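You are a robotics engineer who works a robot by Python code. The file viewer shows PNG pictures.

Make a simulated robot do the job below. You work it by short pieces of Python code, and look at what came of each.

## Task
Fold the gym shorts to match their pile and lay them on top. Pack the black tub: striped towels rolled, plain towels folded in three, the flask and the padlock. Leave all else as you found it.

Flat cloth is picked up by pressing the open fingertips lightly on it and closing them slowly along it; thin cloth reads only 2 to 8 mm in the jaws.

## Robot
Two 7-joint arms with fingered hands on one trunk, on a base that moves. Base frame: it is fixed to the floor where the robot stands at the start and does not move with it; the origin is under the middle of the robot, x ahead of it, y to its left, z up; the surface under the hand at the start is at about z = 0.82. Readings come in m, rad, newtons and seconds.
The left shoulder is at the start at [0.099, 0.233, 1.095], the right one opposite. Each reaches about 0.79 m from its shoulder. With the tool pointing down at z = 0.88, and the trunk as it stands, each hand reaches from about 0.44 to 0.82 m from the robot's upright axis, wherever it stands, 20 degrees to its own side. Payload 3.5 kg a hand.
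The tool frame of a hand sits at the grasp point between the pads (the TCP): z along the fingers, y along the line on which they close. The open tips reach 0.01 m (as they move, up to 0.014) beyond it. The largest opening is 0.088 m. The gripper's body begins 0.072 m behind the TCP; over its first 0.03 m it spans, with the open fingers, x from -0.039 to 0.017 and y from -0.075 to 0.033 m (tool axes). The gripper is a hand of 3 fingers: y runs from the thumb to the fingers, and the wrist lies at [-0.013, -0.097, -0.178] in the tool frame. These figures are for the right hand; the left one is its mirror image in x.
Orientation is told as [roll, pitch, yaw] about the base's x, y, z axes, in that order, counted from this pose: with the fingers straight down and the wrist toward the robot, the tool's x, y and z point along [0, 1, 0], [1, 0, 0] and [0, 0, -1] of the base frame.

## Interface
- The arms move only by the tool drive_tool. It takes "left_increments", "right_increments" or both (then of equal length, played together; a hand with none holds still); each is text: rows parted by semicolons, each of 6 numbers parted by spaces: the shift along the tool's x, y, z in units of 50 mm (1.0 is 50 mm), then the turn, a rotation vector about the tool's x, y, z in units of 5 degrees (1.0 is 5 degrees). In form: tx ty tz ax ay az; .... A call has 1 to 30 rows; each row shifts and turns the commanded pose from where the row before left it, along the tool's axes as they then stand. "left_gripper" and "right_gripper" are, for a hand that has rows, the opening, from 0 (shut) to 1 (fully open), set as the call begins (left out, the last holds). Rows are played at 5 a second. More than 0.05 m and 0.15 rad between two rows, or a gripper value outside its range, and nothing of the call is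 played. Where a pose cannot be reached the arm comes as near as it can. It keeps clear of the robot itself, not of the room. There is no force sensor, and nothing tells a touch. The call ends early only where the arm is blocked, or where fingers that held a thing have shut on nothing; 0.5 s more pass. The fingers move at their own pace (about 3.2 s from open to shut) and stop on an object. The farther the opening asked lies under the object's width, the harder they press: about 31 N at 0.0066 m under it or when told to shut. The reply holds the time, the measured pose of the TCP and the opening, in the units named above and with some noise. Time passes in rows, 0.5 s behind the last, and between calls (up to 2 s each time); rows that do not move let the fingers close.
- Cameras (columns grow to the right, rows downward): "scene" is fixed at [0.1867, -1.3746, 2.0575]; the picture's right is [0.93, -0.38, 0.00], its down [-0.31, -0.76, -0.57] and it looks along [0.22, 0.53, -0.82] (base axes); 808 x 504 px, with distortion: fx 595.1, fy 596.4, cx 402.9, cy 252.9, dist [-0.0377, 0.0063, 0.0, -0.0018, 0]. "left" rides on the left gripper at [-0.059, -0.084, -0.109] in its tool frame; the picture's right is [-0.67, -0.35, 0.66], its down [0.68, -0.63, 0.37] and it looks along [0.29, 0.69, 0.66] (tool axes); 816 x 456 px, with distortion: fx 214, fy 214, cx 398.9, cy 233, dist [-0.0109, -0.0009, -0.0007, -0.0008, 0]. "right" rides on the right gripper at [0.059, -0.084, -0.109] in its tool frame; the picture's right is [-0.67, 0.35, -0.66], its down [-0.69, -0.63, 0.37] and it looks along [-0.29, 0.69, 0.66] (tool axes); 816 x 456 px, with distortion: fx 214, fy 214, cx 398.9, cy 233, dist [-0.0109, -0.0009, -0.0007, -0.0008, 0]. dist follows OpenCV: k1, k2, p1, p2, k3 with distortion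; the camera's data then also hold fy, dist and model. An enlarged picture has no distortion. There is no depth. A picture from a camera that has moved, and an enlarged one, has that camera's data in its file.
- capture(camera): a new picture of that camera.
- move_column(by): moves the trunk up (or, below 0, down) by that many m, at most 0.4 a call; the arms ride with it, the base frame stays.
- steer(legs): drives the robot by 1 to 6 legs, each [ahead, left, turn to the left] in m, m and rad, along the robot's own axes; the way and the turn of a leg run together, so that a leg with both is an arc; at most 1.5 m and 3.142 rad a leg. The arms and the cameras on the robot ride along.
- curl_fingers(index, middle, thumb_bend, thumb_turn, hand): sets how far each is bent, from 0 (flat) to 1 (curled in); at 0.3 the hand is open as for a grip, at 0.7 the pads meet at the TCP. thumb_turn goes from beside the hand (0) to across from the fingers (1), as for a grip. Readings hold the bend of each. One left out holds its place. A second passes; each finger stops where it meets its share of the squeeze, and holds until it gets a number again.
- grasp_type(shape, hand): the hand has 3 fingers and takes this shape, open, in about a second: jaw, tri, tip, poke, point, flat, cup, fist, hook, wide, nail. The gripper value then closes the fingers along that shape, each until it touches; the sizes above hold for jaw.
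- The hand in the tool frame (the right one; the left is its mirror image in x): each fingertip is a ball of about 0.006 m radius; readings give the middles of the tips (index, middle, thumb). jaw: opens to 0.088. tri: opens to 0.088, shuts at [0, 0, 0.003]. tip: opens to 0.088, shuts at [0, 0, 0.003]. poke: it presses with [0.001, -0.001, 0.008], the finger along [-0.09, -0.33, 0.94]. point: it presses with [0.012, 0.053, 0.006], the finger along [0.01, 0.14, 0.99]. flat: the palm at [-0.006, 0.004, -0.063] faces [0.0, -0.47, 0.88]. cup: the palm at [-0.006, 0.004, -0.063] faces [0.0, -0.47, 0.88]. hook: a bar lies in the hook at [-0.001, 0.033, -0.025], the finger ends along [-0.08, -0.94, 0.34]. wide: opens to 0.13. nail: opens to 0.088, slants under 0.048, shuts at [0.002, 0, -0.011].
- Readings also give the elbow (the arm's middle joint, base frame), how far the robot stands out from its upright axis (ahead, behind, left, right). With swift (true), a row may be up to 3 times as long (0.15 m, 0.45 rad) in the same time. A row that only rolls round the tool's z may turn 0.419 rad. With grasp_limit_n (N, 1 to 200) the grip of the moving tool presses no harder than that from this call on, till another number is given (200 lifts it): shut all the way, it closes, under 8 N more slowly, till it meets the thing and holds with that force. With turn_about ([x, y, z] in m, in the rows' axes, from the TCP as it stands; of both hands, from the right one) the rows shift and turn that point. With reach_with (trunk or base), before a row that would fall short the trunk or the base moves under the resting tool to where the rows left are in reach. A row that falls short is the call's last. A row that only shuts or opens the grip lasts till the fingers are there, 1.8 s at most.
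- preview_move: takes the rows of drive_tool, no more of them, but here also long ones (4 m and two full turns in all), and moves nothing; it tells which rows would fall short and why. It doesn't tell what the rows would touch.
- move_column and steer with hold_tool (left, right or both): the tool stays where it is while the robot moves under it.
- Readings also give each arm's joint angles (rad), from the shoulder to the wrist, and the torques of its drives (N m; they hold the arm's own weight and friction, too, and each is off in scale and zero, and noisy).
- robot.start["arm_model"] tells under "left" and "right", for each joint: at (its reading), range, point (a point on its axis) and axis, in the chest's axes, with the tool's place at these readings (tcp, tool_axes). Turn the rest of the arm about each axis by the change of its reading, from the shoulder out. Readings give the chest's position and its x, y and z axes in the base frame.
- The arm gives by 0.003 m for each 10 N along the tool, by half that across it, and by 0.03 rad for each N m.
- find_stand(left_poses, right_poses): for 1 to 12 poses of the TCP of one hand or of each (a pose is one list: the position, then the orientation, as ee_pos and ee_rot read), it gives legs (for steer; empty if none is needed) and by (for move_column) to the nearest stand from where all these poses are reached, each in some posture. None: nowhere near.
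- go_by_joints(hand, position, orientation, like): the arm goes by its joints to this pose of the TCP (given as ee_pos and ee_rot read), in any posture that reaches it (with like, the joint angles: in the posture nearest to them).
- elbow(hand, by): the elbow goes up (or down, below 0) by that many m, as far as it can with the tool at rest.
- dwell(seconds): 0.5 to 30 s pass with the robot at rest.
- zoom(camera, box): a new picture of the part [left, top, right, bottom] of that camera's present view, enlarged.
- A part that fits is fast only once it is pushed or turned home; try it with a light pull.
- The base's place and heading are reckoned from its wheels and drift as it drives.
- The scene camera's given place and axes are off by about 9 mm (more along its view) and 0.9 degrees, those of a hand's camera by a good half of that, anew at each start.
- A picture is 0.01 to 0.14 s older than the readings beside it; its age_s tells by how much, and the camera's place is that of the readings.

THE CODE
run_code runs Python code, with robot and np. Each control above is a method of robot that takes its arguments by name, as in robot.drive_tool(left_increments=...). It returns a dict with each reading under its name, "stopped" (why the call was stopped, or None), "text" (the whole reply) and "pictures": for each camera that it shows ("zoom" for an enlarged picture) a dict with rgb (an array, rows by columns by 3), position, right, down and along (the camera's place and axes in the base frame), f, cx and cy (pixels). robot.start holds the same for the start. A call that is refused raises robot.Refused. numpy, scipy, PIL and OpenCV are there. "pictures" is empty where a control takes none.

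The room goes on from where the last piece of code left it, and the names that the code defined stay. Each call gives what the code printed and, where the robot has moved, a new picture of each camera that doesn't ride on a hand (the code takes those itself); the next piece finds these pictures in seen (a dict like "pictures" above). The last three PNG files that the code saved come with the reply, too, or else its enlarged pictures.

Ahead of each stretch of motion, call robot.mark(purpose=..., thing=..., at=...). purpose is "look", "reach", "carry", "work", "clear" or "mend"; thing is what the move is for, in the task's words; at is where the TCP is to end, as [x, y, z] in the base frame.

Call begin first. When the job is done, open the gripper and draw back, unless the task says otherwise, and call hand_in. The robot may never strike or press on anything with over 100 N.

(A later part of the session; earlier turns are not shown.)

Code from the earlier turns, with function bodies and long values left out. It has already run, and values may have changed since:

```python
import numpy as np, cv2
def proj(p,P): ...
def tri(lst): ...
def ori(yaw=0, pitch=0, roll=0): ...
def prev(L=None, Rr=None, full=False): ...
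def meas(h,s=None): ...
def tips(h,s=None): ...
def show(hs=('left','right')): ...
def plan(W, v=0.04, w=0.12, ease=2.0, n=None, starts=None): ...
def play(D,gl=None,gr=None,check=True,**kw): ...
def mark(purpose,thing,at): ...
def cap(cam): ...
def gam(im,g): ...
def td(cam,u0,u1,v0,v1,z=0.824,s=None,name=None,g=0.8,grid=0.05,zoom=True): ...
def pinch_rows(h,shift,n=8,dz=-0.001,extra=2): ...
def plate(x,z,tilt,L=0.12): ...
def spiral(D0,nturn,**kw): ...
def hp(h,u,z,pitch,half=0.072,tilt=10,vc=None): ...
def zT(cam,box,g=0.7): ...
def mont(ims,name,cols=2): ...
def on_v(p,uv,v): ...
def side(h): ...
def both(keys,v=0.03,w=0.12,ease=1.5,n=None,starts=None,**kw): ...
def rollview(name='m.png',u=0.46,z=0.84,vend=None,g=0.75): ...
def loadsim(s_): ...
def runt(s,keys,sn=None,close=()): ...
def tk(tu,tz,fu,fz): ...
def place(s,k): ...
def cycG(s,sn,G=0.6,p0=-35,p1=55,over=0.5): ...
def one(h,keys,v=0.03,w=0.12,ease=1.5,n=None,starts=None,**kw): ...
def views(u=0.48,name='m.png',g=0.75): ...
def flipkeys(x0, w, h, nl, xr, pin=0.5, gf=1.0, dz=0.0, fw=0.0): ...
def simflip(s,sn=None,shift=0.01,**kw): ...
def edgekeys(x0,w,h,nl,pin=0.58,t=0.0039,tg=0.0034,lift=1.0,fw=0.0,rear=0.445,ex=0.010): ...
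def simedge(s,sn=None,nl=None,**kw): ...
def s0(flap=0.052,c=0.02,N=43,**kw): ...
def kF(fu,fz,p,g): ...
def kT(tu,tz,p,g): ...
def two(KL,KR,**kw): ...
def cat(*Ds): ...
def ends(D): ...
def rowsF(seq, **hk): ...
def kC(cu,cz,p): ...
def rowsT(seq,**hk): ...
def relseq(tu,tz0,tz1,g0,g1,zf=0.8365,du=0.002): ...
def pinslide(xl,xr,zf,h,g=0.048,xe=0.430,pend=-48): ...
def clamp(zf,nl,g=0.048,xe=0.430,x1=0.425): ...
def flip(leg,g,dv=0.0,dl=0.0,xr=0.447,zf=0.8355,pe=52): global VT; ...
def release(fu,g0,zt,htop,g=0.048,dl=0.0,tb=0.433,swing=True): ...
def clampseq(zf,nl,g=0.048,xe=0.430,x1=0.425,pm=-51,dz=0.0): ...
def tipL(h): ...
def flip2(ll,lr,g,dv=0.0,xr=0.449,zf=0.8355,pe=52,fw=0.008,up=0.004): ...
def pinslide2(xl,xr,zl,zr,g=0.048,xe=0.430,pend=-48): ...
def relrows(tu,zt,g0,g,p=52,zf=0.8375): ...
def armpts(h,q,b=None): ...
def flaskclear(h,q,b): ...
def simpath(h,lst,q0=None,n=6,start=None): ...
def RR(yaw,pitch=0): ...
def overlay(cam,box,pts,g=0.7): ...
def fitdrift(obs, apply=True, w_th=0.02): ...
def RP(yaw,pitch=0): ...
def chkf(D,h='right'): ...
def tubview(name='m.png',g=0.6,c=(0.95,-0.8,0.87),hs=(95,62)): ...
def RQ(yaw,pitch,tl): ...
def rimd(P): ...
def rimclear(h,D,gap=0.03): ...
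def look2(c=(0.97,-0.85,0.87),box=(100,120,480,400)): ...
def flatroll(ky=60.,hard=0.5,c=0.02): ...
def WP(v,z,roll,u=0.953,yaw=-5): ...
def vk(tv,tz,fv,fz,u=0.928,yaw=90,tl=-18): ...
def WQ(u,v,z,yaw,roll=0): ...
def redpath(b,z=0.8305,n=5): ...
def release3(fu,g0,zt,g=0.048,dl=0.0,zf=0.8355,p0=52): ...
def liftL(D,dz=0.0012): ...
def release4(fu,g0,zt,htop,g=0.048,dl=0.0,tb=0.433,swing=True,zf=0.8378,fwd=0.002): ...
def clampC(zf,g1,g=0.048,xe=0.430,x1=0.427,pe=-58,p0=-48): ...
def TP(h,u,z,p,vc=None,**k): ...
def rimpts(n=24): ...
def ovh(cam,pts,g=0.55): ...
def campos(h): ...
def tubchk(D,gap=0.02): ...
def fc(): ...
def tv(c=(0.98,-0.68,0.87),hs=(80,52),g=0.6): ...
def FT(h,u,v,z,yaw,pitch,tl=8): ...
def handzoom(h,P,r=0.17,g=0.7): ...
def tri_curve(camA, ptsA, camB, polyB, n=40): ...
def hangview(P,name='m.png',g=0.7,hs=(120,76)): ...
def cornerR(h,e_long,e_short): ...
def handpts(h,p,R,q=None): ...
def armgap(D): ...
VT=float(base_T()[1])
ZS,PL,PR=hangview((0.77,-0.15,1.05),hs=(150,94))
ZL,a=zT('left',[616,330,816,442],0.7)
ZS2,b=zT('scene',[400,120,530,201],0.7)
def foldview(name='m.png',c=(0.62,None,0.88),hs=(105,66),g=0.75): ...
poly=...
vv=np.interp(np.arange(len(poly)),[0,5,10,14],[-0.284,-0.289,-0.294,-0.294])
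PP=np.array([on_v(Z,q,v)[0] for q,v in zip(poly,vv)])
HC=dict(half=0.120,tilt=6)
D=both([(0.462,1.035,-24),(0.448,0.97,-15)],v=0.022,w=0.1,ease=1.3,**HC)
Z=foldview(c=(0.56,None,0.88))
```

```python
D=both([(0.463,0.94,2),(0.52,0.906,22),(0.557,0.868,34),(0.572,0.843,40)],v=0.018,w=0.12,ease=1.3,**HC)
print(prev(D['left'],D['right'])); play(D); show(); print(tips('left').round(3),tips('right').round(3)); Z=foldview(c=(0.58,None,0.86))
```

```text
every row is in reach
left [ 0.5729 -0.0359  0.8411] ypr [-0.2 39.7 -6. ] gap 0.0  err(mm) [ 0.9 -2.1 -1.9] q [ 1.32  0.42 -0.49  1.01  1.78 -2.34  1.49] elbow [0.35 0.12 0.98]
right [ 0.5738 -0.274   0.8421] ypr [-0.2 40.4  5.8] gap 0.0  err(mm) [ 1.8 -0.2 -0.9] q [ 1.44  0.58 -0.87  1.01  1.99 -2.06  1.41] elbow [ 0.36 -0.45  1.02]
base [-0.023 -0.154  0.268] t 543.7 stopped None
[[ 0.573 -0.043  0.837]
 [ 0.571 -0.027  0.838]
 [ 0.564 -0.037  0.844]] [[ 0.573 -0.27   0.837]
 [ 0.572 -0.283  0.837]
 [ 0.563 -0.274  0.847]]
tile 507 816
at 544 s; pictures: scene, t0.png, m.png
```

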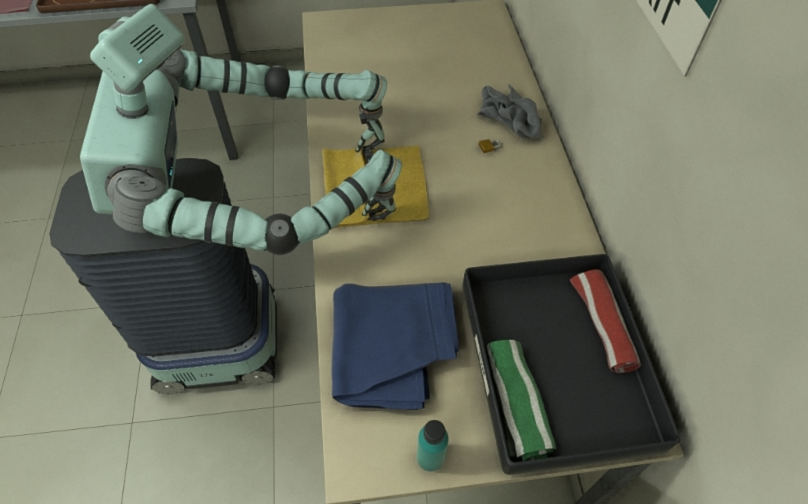

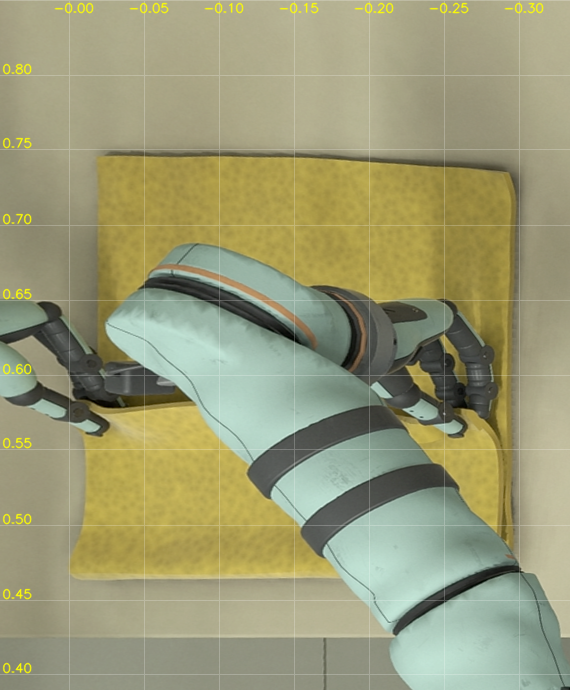

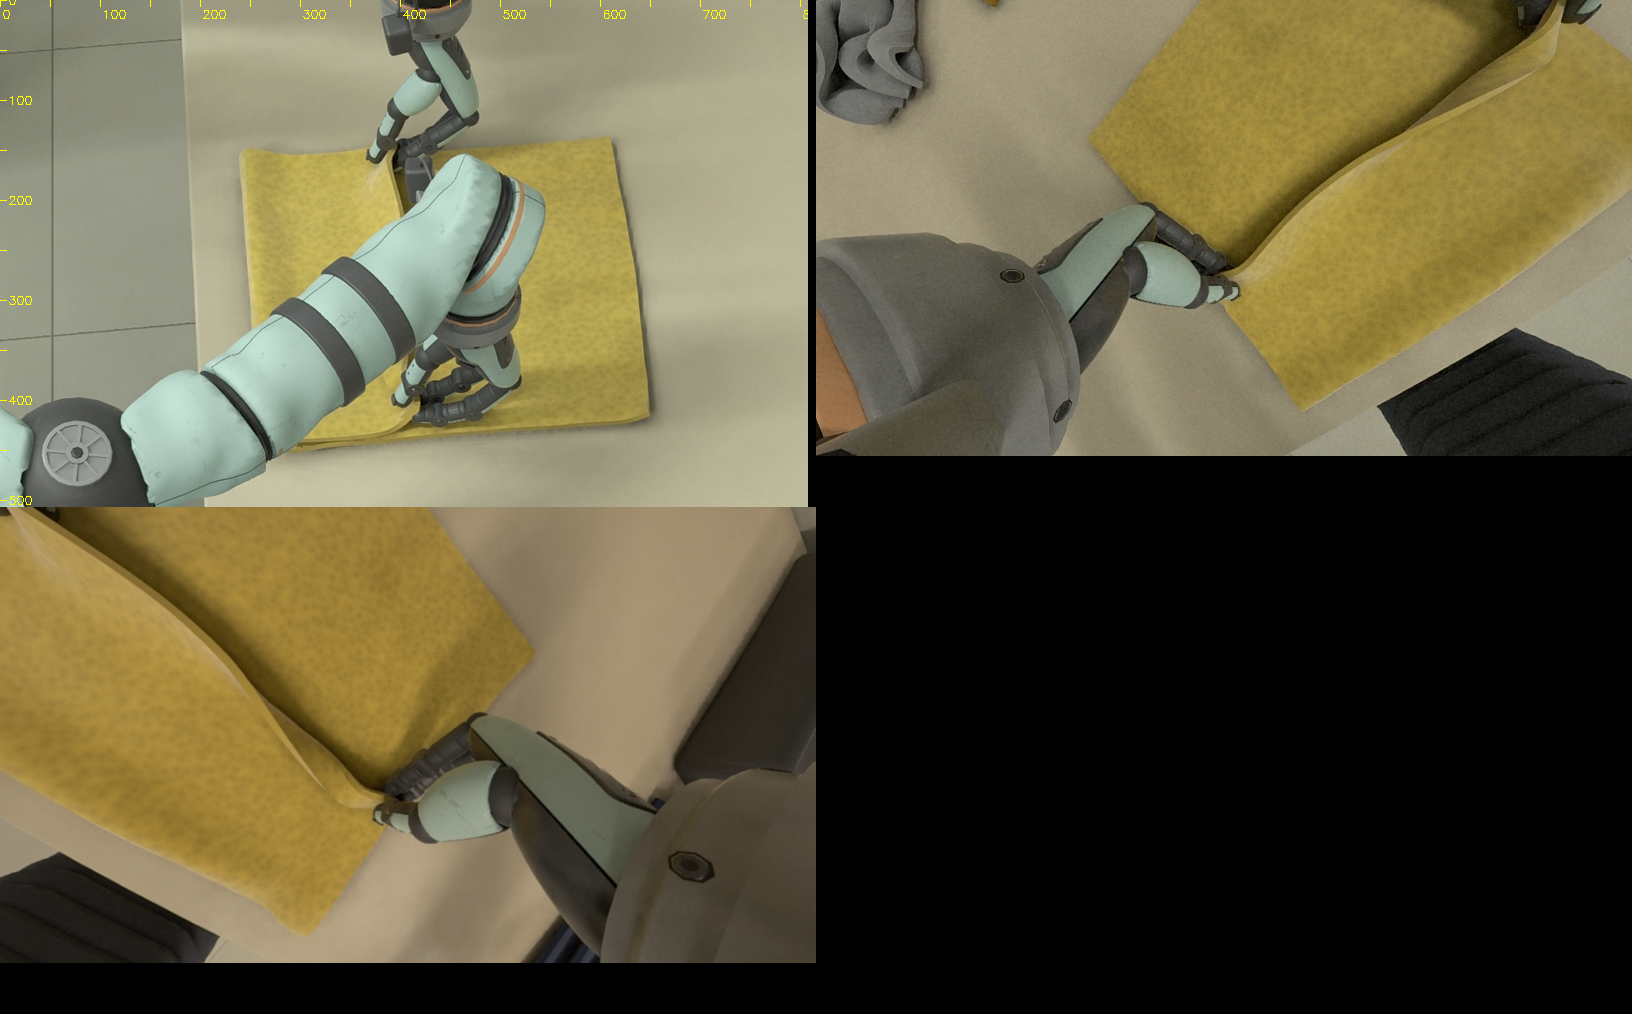

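```python
def relfwd(tu0,tu1,zt,g=0.033,p0=24,zf=0.839,n=7,g0=0.0):
    seq=[]; p=p0
    for k in range(1,n+1):
        gk=min(g,g0+0.0055*k); L=gk+0.012; tz=zt+0.006*max(0,1-(k-1)/3)
        p=max(p-8.2,np.degrees(np.arcsin((tz-zf-0.001)/L)))
        seq.append((tu0+(tu1-tu0)*k/n,max(tz,zf+L*np.sin(np.radians(p))),p,gk))
    return seq
D0=liftL(both([kF(0.576,0.839,24,0.001)],v=0.02,w=0.145,ease=0.5,**HC))
seq=relfwd(0.565,0.582,0.8365); D1=liftL(rowsT({'left':seq,'right':seq},**HC))
GB={'left':(np.array([0.735,-0.036,0.831]),ori(-6,1,-5)),'right':(np.array([0.726,-0.278,0.831]),ori(2,1,5))}
D2=plan({h:[(D1[h][-1][0]+[0.015,0,0.022],D1[h][-1][1]),(GB[h][0]+[-0.006,0,0.03],GB[h][1])] for h in GB},v=0.03,w=0.12,ease=1.5,starts=ends(D1))
D3=plan({h:[GB[h]] for h in GB},v=0.01,ease=1.0,starts=ends(D2))
DD=cat(D0,D1,D2,D3); print(prev(DD['left'],DD['right']))
play(D0); play(D1,gl=0.033/0.088,gr=0.033/0.088)
mark('reach','yellow plain towel',(0.73,VT,0.831))
play(D2); show(); Z=foldview(c=(0.62,None,0.86))
```

```text
every row is in reach
left [ 0.7298 -0.0379  0.8599] ypr [-6.   0.5 -5.1] gap 0.0331  err(mm) [ 0.8 -1.9 -1.1] q [ 1.42  0.37 -0.49  0.75  1.03 -1.33  0.73] elbow [0.36 0.1  1.01]
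right [ 0.7214 -0.2794  0.8593] ypr [1.8 1.1 4.8] gap 0.0328  err(mm) [ 1.4 -1.4 -1.7] q [ 1.44  0.51 -0.77  0.88  1.2  -1.32  0.95] elbow [ 0.37 -0.43  1.02]
base [-0.023 -0.154  0.268] t 549.3 stopped None
tile 507 816
at 549 s; pictures: scene, t0.png, m.png
```

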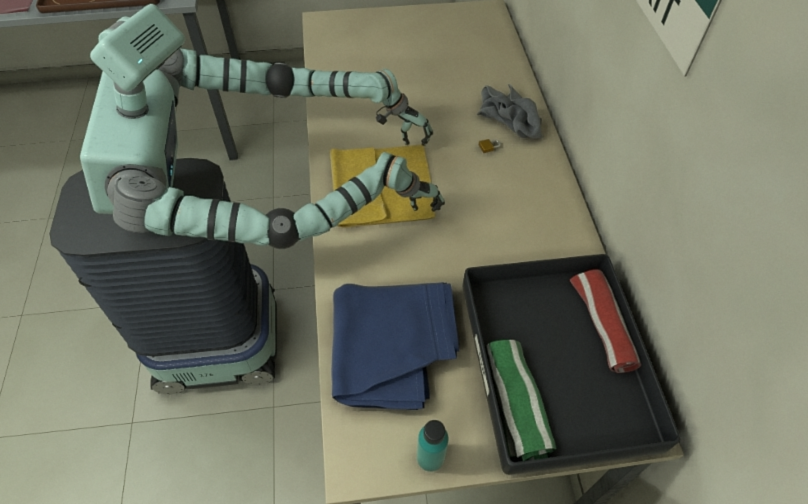

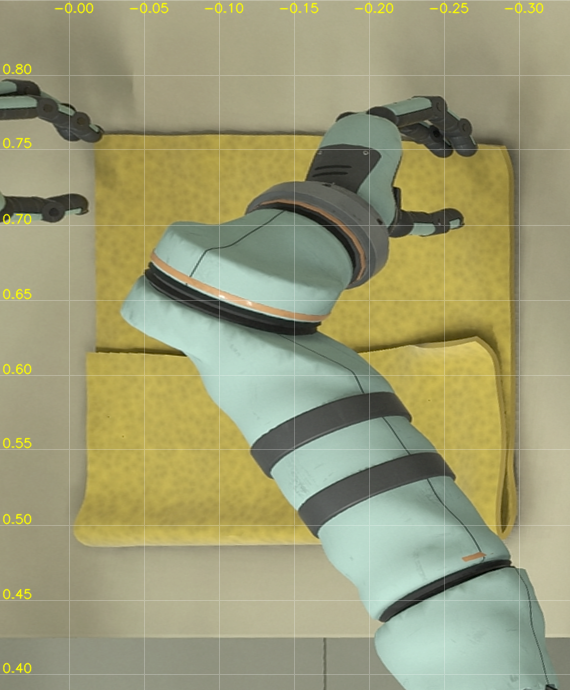

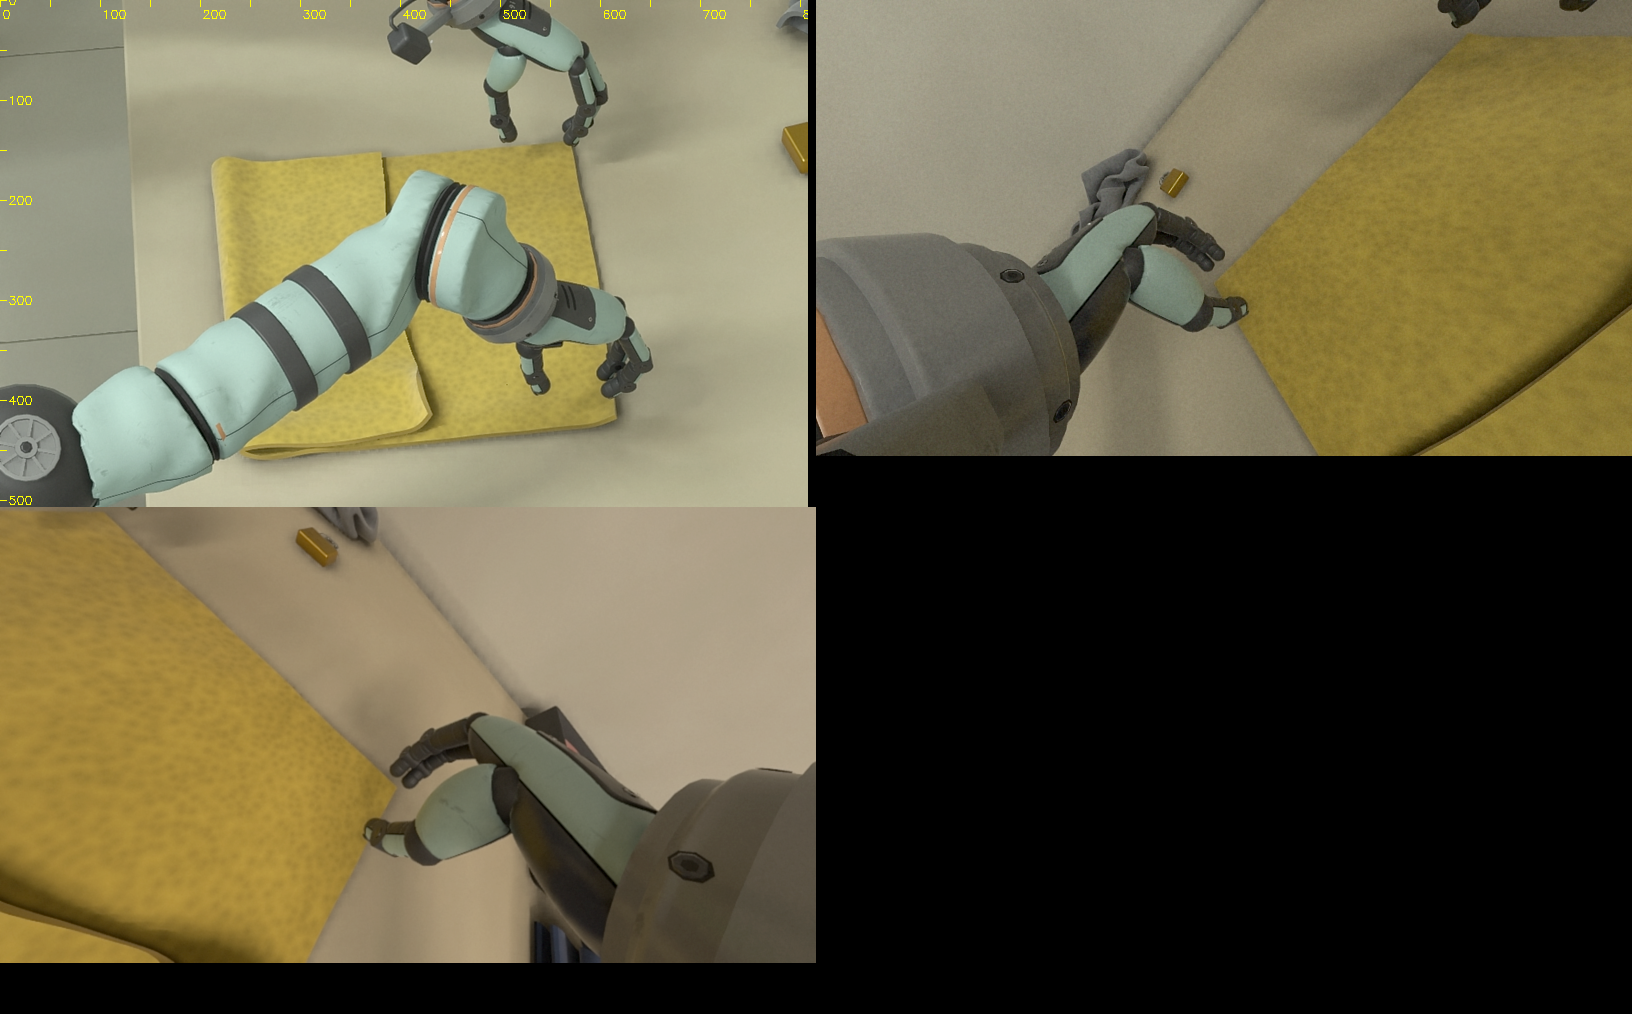

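```python
ZL,a=handzoom('left',(0.75,-0.03,0.825),0.04); ZR,b=handzoom('right',(0.745,-0.285,0.825),0.04)
mont([a,b],'m.png')
td('left',0.68,0.80,-0.10,0.02,z=0.825,s=4000,g=0.7,name='t0.png',grid=0.02)
td('right',0.68,0.80,-0.34,-0.22,z=0.825,s=4000,g=0.7,name='t1.png',grid=0.02)
for ul,ur in ((0.751,0.743),(0.747,0.740)):
    print(prev([(np.array([ul,-0.036,0.831]),ori(-8,1,-6))],[(np.array([ur,-0.278,0.831]),ori(2,1,5))]))
```

```text
tile 453 816
left hand would fall short: row 1 (row 1: the arm is stretched; short by 0.009 m and 0.017 rad; the last pose is in reach with the trunk moved by -0.1 m; with reach_with the robot looks for a place from which the rows are in reach)
left hand would fall short: row 1 (row 1: the arm is stretched; short by 0.004 m and 0.0 rad; the last pose is in reach with the trunk moved by -0.1 m; with reach_with the robot looks for a place from which the rows are in reach)
at 549 s; pictures: scene, m.png, t0.png, t1.png
```

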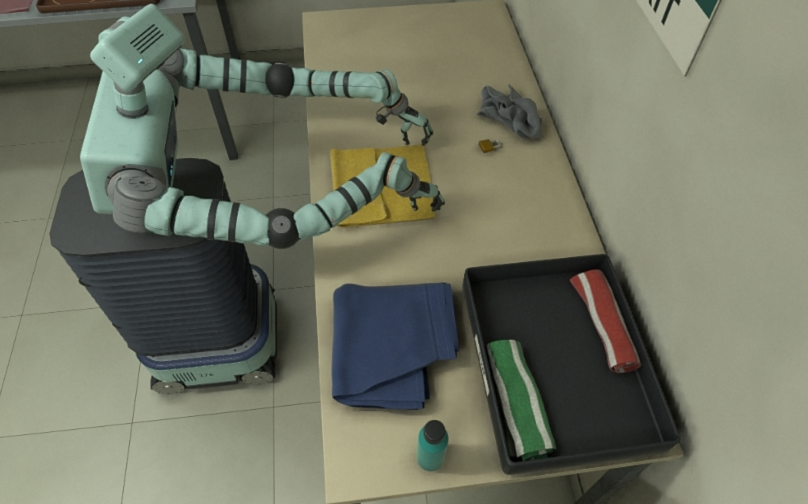

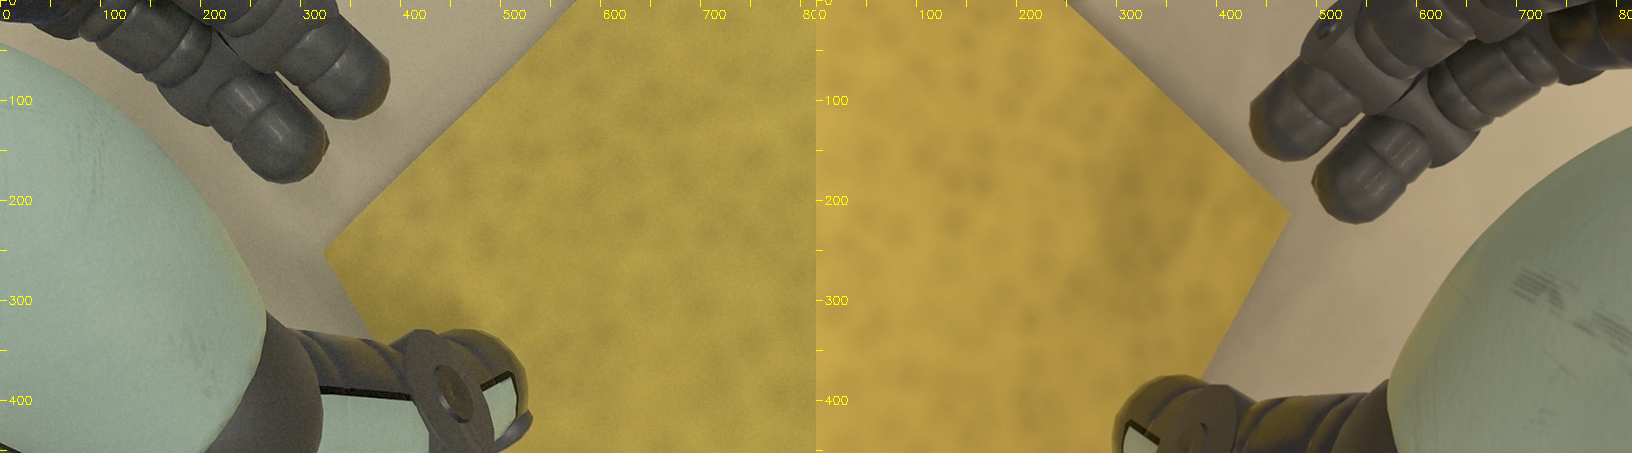

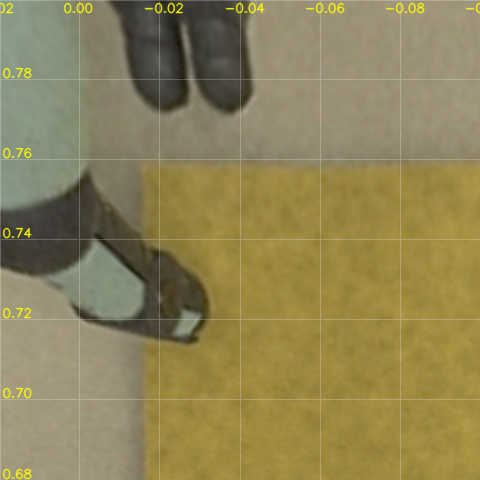

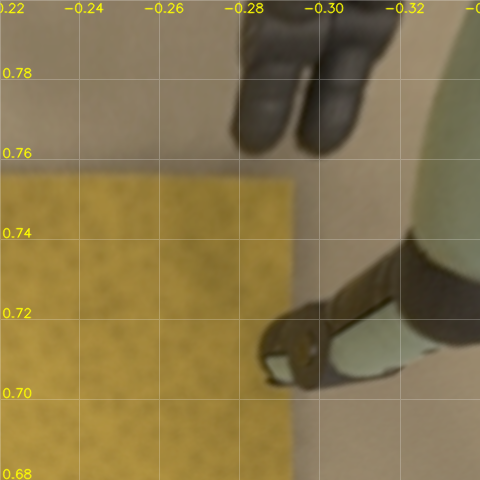

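```python
show()
for ul,yw,tl,pt in ((0.744,-8,-8,0),(0.744,-12,-10,0),(0.743,-8,-10,-1),(0.742,-10,-10,-1)):
    print(ul,yw,tl,pt,prev([(np.array([ul,-0.034,0.831]),ori(yw,pt,tl))],[(np.array([0.742,-0.277,0.831]),ori(2,1,5))])[:120])
```

```text
left [ 0.7298 -0.0379  0.8599] ypr [-6.   0.5 -5.1] gap 0.0331  err(mm) [ 0.8 -1.9 -1.1] q [ 1.42  0.37 -0.49  0.75  1.03 -1.33  0.73] elbow [0.36 0.1  1.01]
right [ 0.7214 -0.2794  0.8593] ypr [1.8 1.1 4.8] gap 0.0328  err(mm) [ 1.4 -1.4 -1.7] q [ 1.44  0.51 -0.77  0.88  1.2  -1.32  0.95] elbow [ 0.37 -0.43  1.02]
base [-0.023 -0.154  0.268] t 549.3 stopped None
0.744 -8 -8 0 every row is in reach
0.744 -12 -10 0 every row is in reach
0.743 -8 -10 -1 every row is in reach
0.742 -10 -10 -1 every row is in reach
at 549 s; pictures: scene
```

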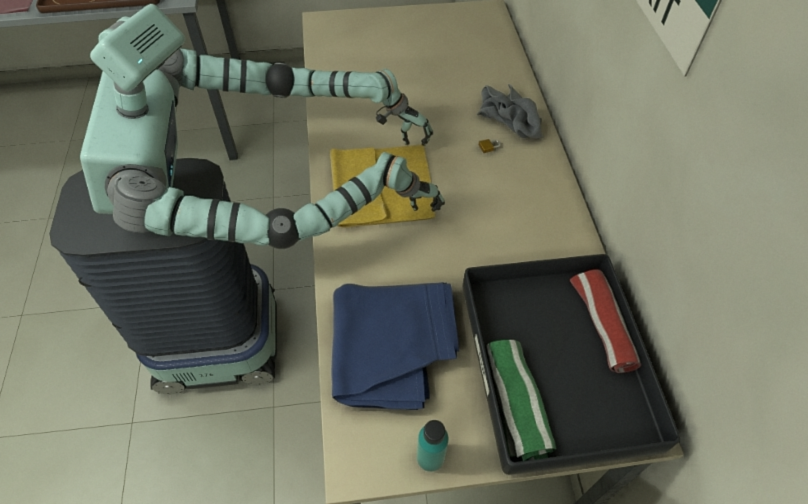

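```python
GB={'left':(np.array([0.7435,-0.033,0.8322]),ori(-8,0.5,-8)),'right':(np.array([0.741,-0.277,0.832]),ori(2,1,5))}
D=plan({h:[(GB[h][0]+[0,0,0.012],GB[h][1]),GB[h]] for h in GB},v=[0.014,0.007],ease=1.0)
play(D,gl=0.038/0.088,gr=0.038/0.088); print(tips('left').round(4),tips('right').round(4))
dz={h:float(np.clip(0.8293-tips(h)[2,2],-0.003,0.001)) for h in GB}; print(dz)
play({h:pinch_rows(h,0.0,n=8,dz=dz[h],extra=1) for h in GB},gl=0,gr=0,grasp_limit_n=10)
print(tipL('left'),tipL('right')); print(tips('left').round(4),tips('right').round(4))
ZL,a=handzoom('left',meas('left')[0],0.035); ZR,b=handzoom('right',meas('right')[0],0.035)
p=cap('scene'); c=proj(p,[0.72,VT,0.83])[0]; ZS,c_=zT('scene',[int(c[0]-80),int(c[1]-52),int(c[0]+80),int(c[1]+48)],0.75)
mont([a,b,c_],'m.png')
```

```text
[[ 0.7688 -0.0431  0.83  ]
 [ 0.7721 -0.0295  0.8282]
 [ 0.7205 -0.0319  0.8298]] [[ 0.7684 -0.2712  0.829 ]
 [ 0.7681 -0.2858  0.827 ]
 [ 0.7174 -0.2781  0.8296]]
{'left': -0.0004832681375340764, 'right': -0.0002667087586069039}
0.012548505887156447 0.013961106689657523
[[ 0.748  -0.0429  0.8298]
 [ 0.7492 -0.0276  0.828 ]
 [ 0.7361 -0.0348  0.8299]] [[ 0.7441 -0.2726  0.8303]
 [ 0.744  -0.2854  0.8274]
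 [ 0.7303 -0.2775  0.8305]]
tile 507 816
at 555 s; pictures: scene, m.png
```

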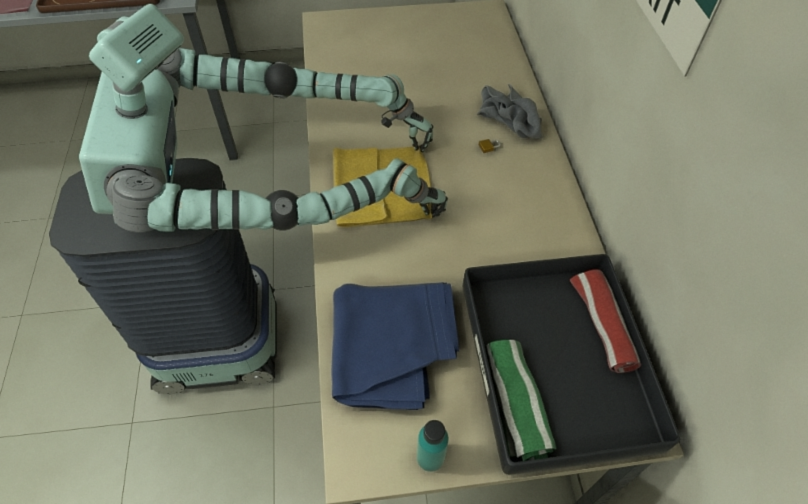

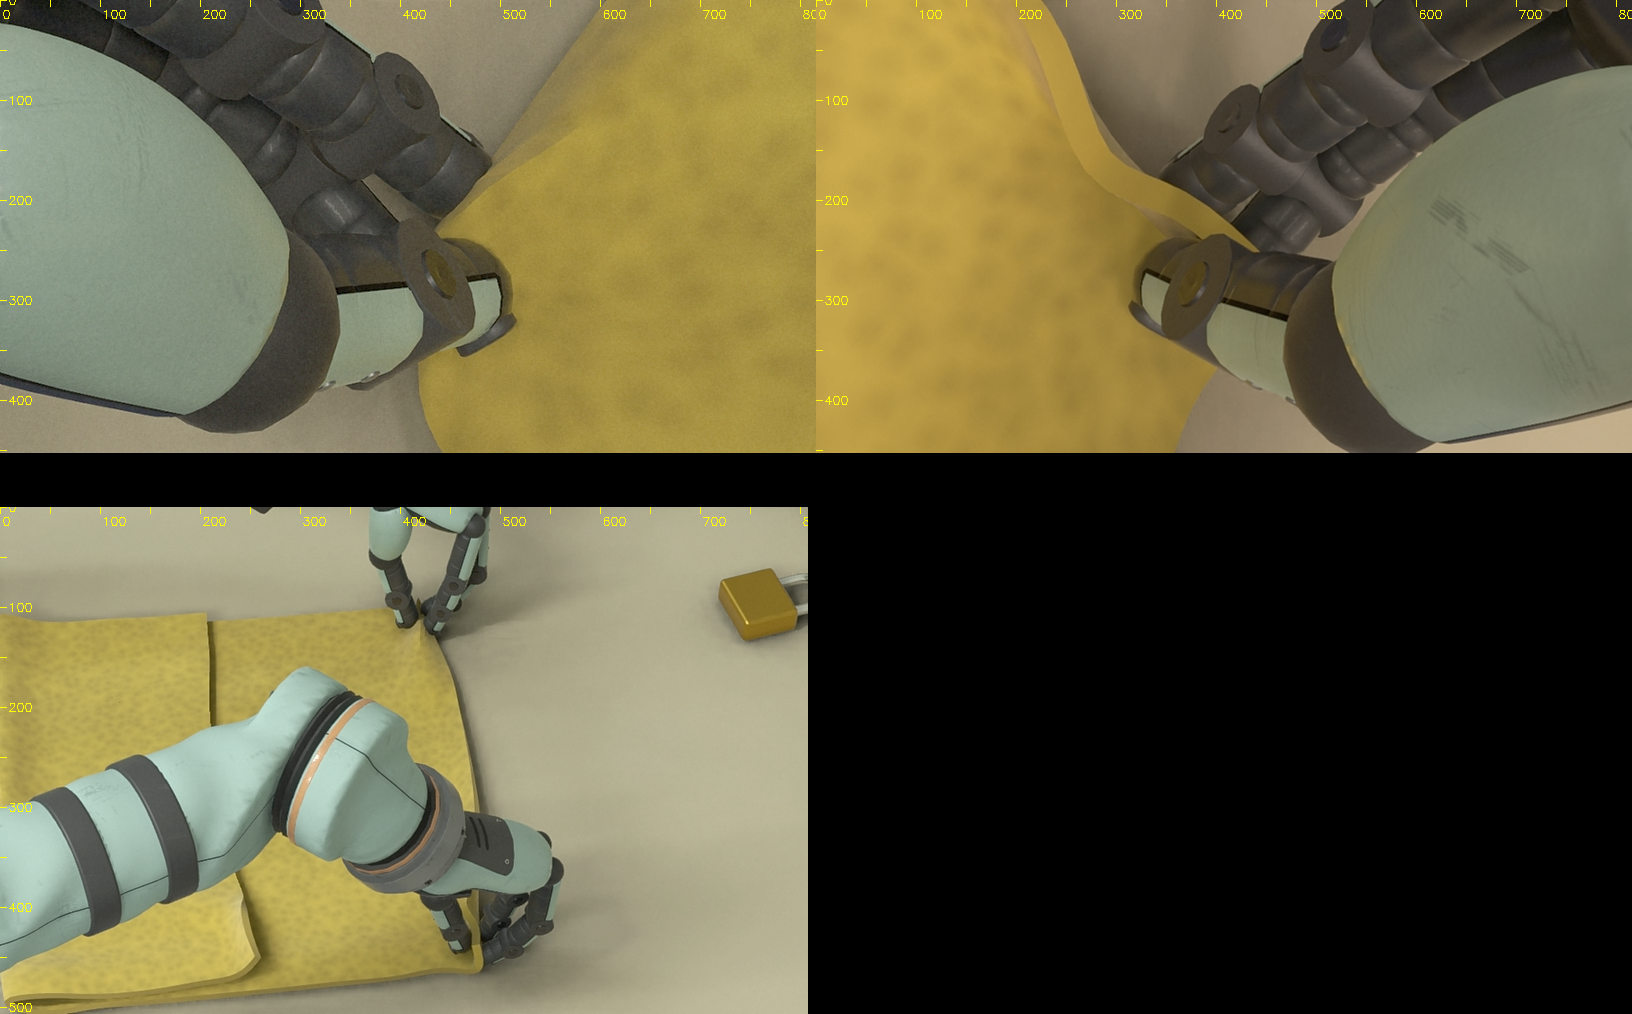

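```python
mark('work','yellow plain towel',(0.515,VT,0.85))
vl,vr_=meas('left')[0][1],meas('right')[0][1]
def K2(h,u,z,pt,dv=0): return (np.array([u,(vl if h=='left' else vr_)+dv,z]),ori(-4 if h=='left' else 1,pt,-7 if h=='left' else 6))
D=plan({h:[K2(h,0.736,0.85,2),K2(h,0.715,0.895,0)] for h in ('left','right')},v=[0.008,0.018],w=0.1,ease=1.0)
play(D); print(tipL('left'),tipL('right')); Z=foldview(c=(0.64,None,0.87))
```

```text
0.01288691196524609 0.013548154855920376
tile 507 816
at 557 s; pictures: scene, t0.png, m.png
```

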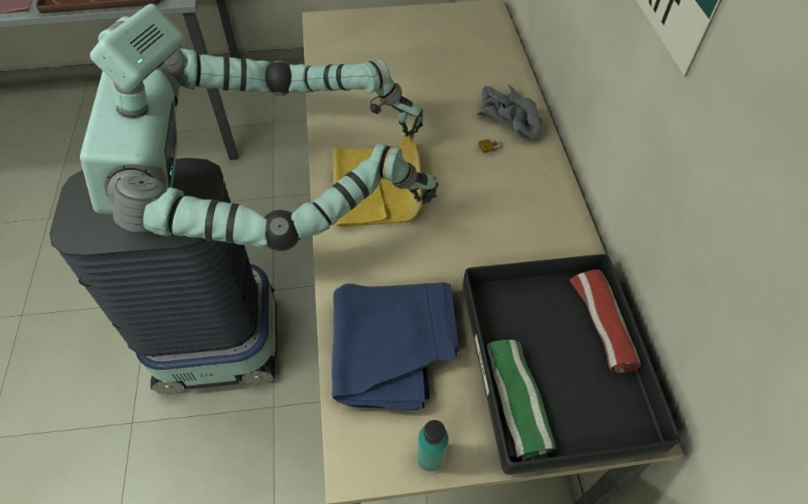

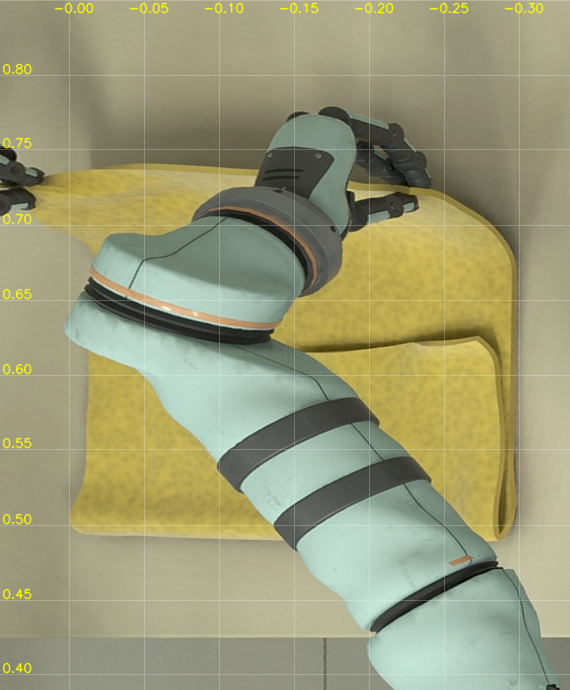

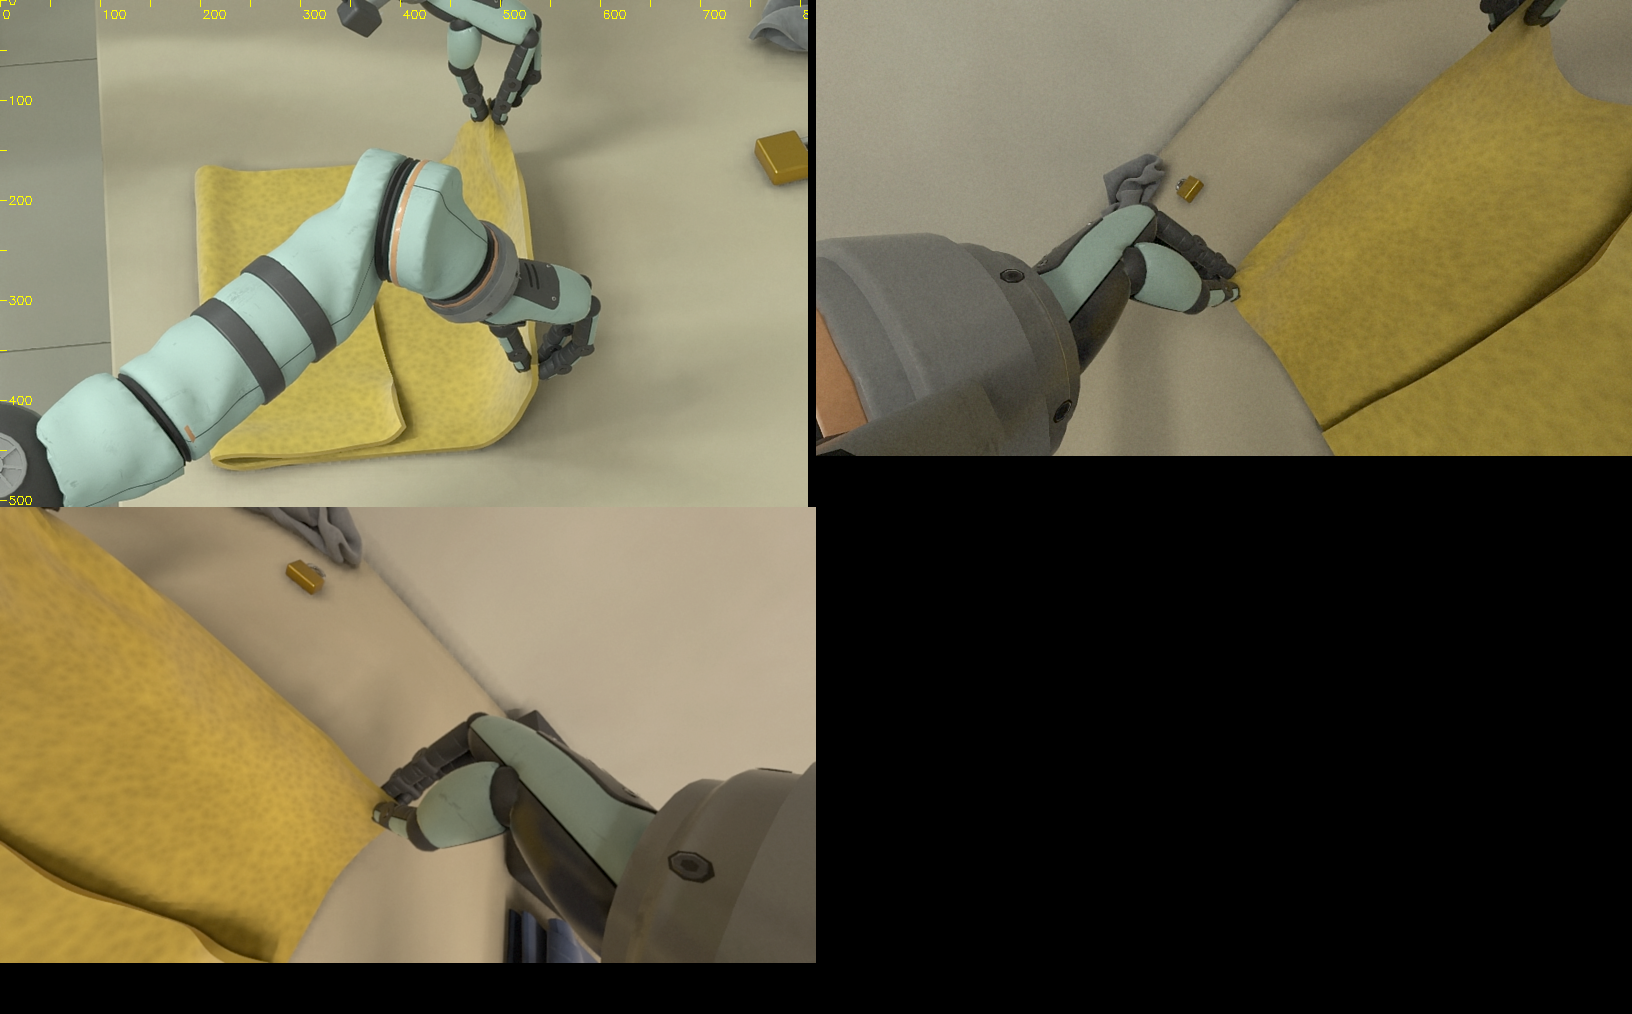

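```python
D=plan({h:[K2(h,0.68,0.925,-6),K2(h,0.63,0.935,-15),K2(h,0.57,0.906,-28),K2(h,0.532,0.872,-37),K2(h,0.513,0.852,-41)] for h in ('left','right')},v=0.02,w=0.11,ease=1.3)
play(D); print(tipL('left'),tipL('right')); show(); Z=foldview(c=(0.56,None,0.85),hs=(85,54))
```

```text
0.01352118707806377 0.013008554877464277
left [ 0.5141 -0.0361  0.85  ] ypr [ -4.4 -41.   -6.9] gap 0.0  err(mm) [ 1.1 -1.6 -2. ] q [ 0.5   0.64 -0.62  2.2  -0.01 -1.2   1.41] elbow [0.17 0.24 0.84]
right [ 0.5144 -0.2786  0.8512] ypr [  1.  -40.8   5.9] gap 0.0  err(mm) [ 1.4 -0.7 -0.8] q [ 0.73  0.85 -0.9   2.23  0.04 -1.46  1.84] elbow [ 0.22 -0.58  0.9 ]
base [-0.023 -0.154  0.268] t 560.8 stopped None
tile 507 816
at 561 s; pictures: scene, t0.png, m.png
```

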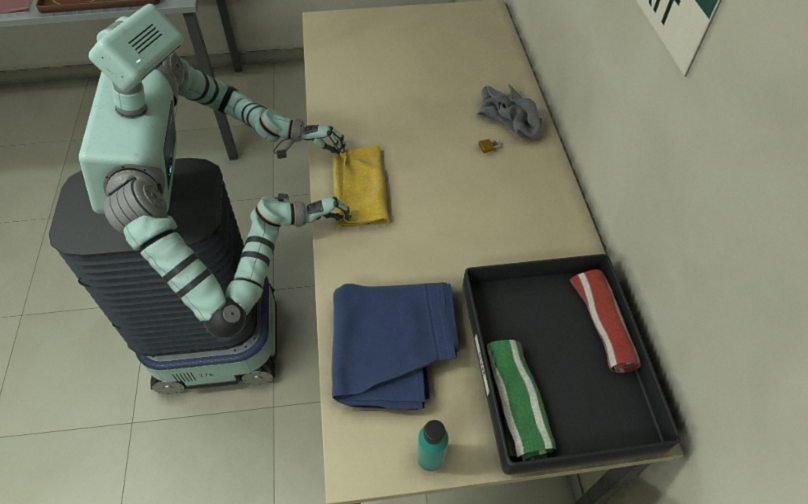

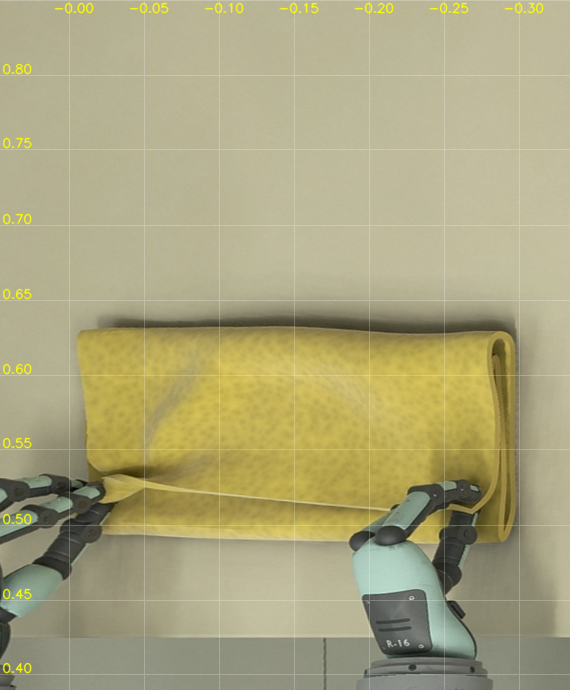

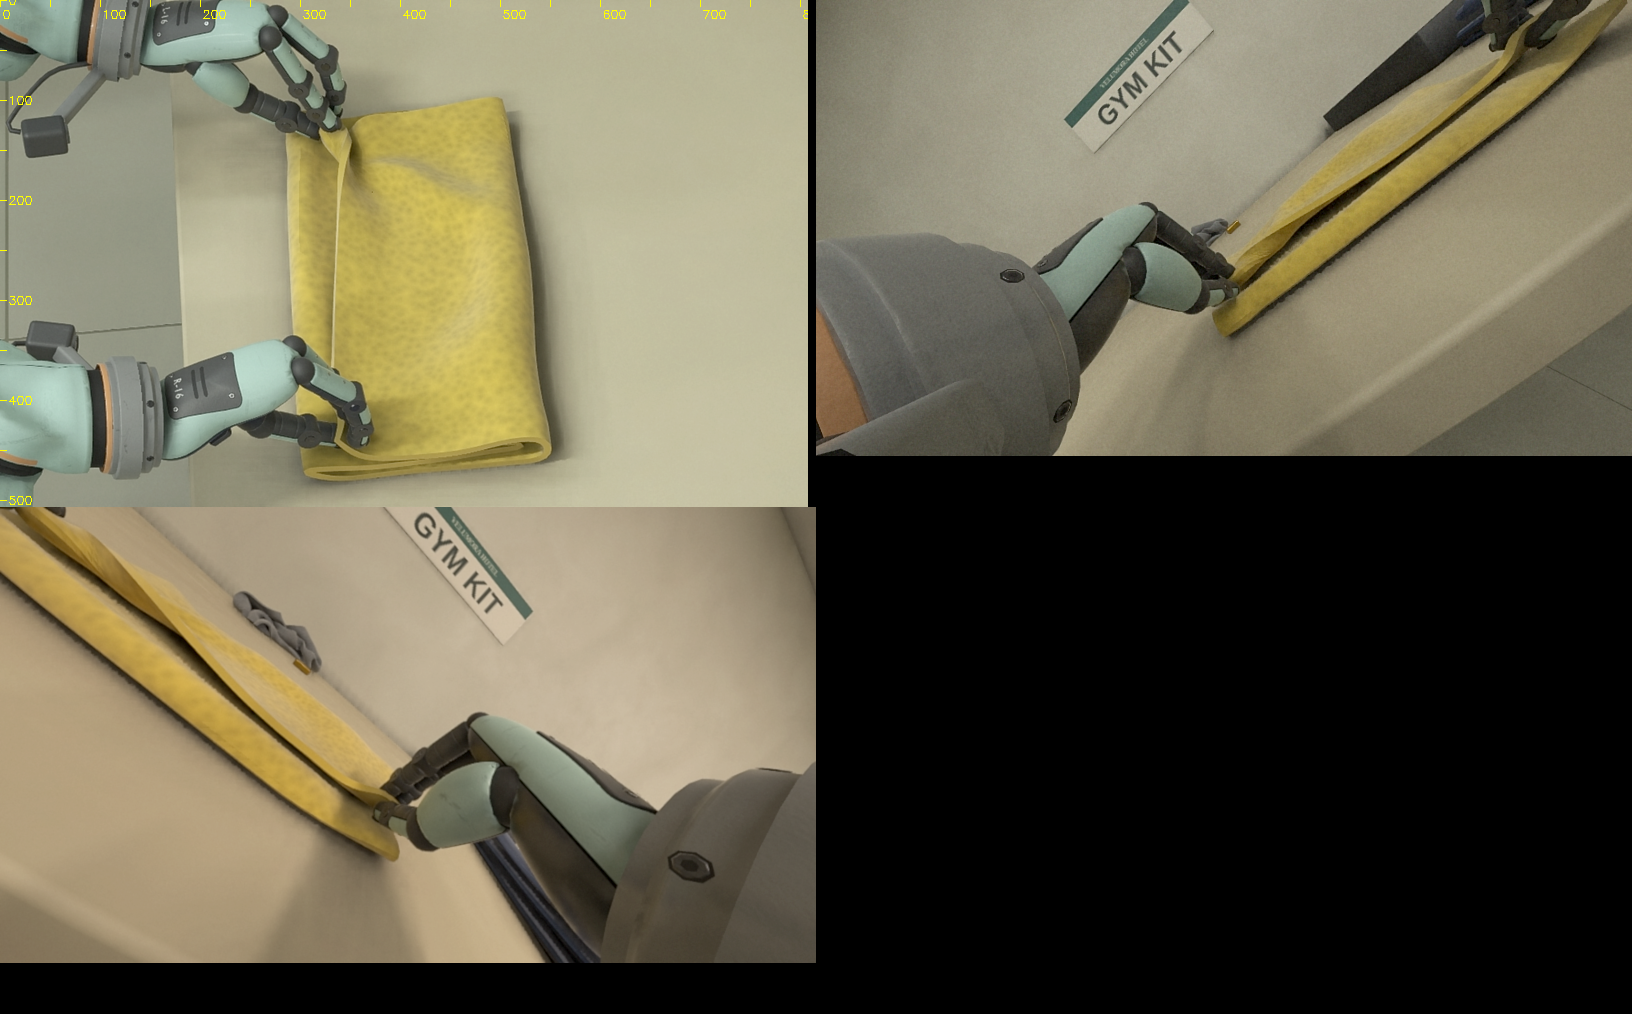

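```python
mark('clear','yellow plain towel',(0.50,VT,0.865))
seq=[(0.516+0.0006*k,0.852+0.0012*k,-41+3.2*k,min(0.048,0.0055*k)) for k in range(1,8)]
D1={h:[K2(h,*kF(*e)) for e in seq] for h in ('left','right')}
HK=dict(half=0.076); hp.__defaults__=(0.076,10,None)
D2=both([kF(0.524,0.868,-18,0.048)],v=0.018,w=0.1,ease=1.0,starts=ends(D1))
play(cat(D1,D2),gl=0.048/0.088,gr=0.048/0.088); show(); Z=foldview(c=(0.56,None,0.85),hs=(85,54))
```

```text
left [ 0.4953 -0.0797  0.859 ] ypr [ -0.2 -18.1  -9.8] gap 0.0481  err(mm) [ 0.7 -1.9 -2.6] q [ 0.69  0.42 -0.54  2.2   0.62 -1.86  1.49] elbow [0.22 0.17 0.84]
right [ 0.4961 -0.2308  0.8609] ypr [  0.  -17.9   9.9] gap 0.0484  err(mm) [ 1.6 -1.  -0.7] q [ 0.89  0.71 -0.78  2.22  0.75 -1.82  1.83] elbow [ 0.27 -0.54  0.91]
base [-0.023 -0.154  0.268] t 563.4 stopped None
tile 507 816
at 563 s; pictures: scene, t0.png, m.png
```

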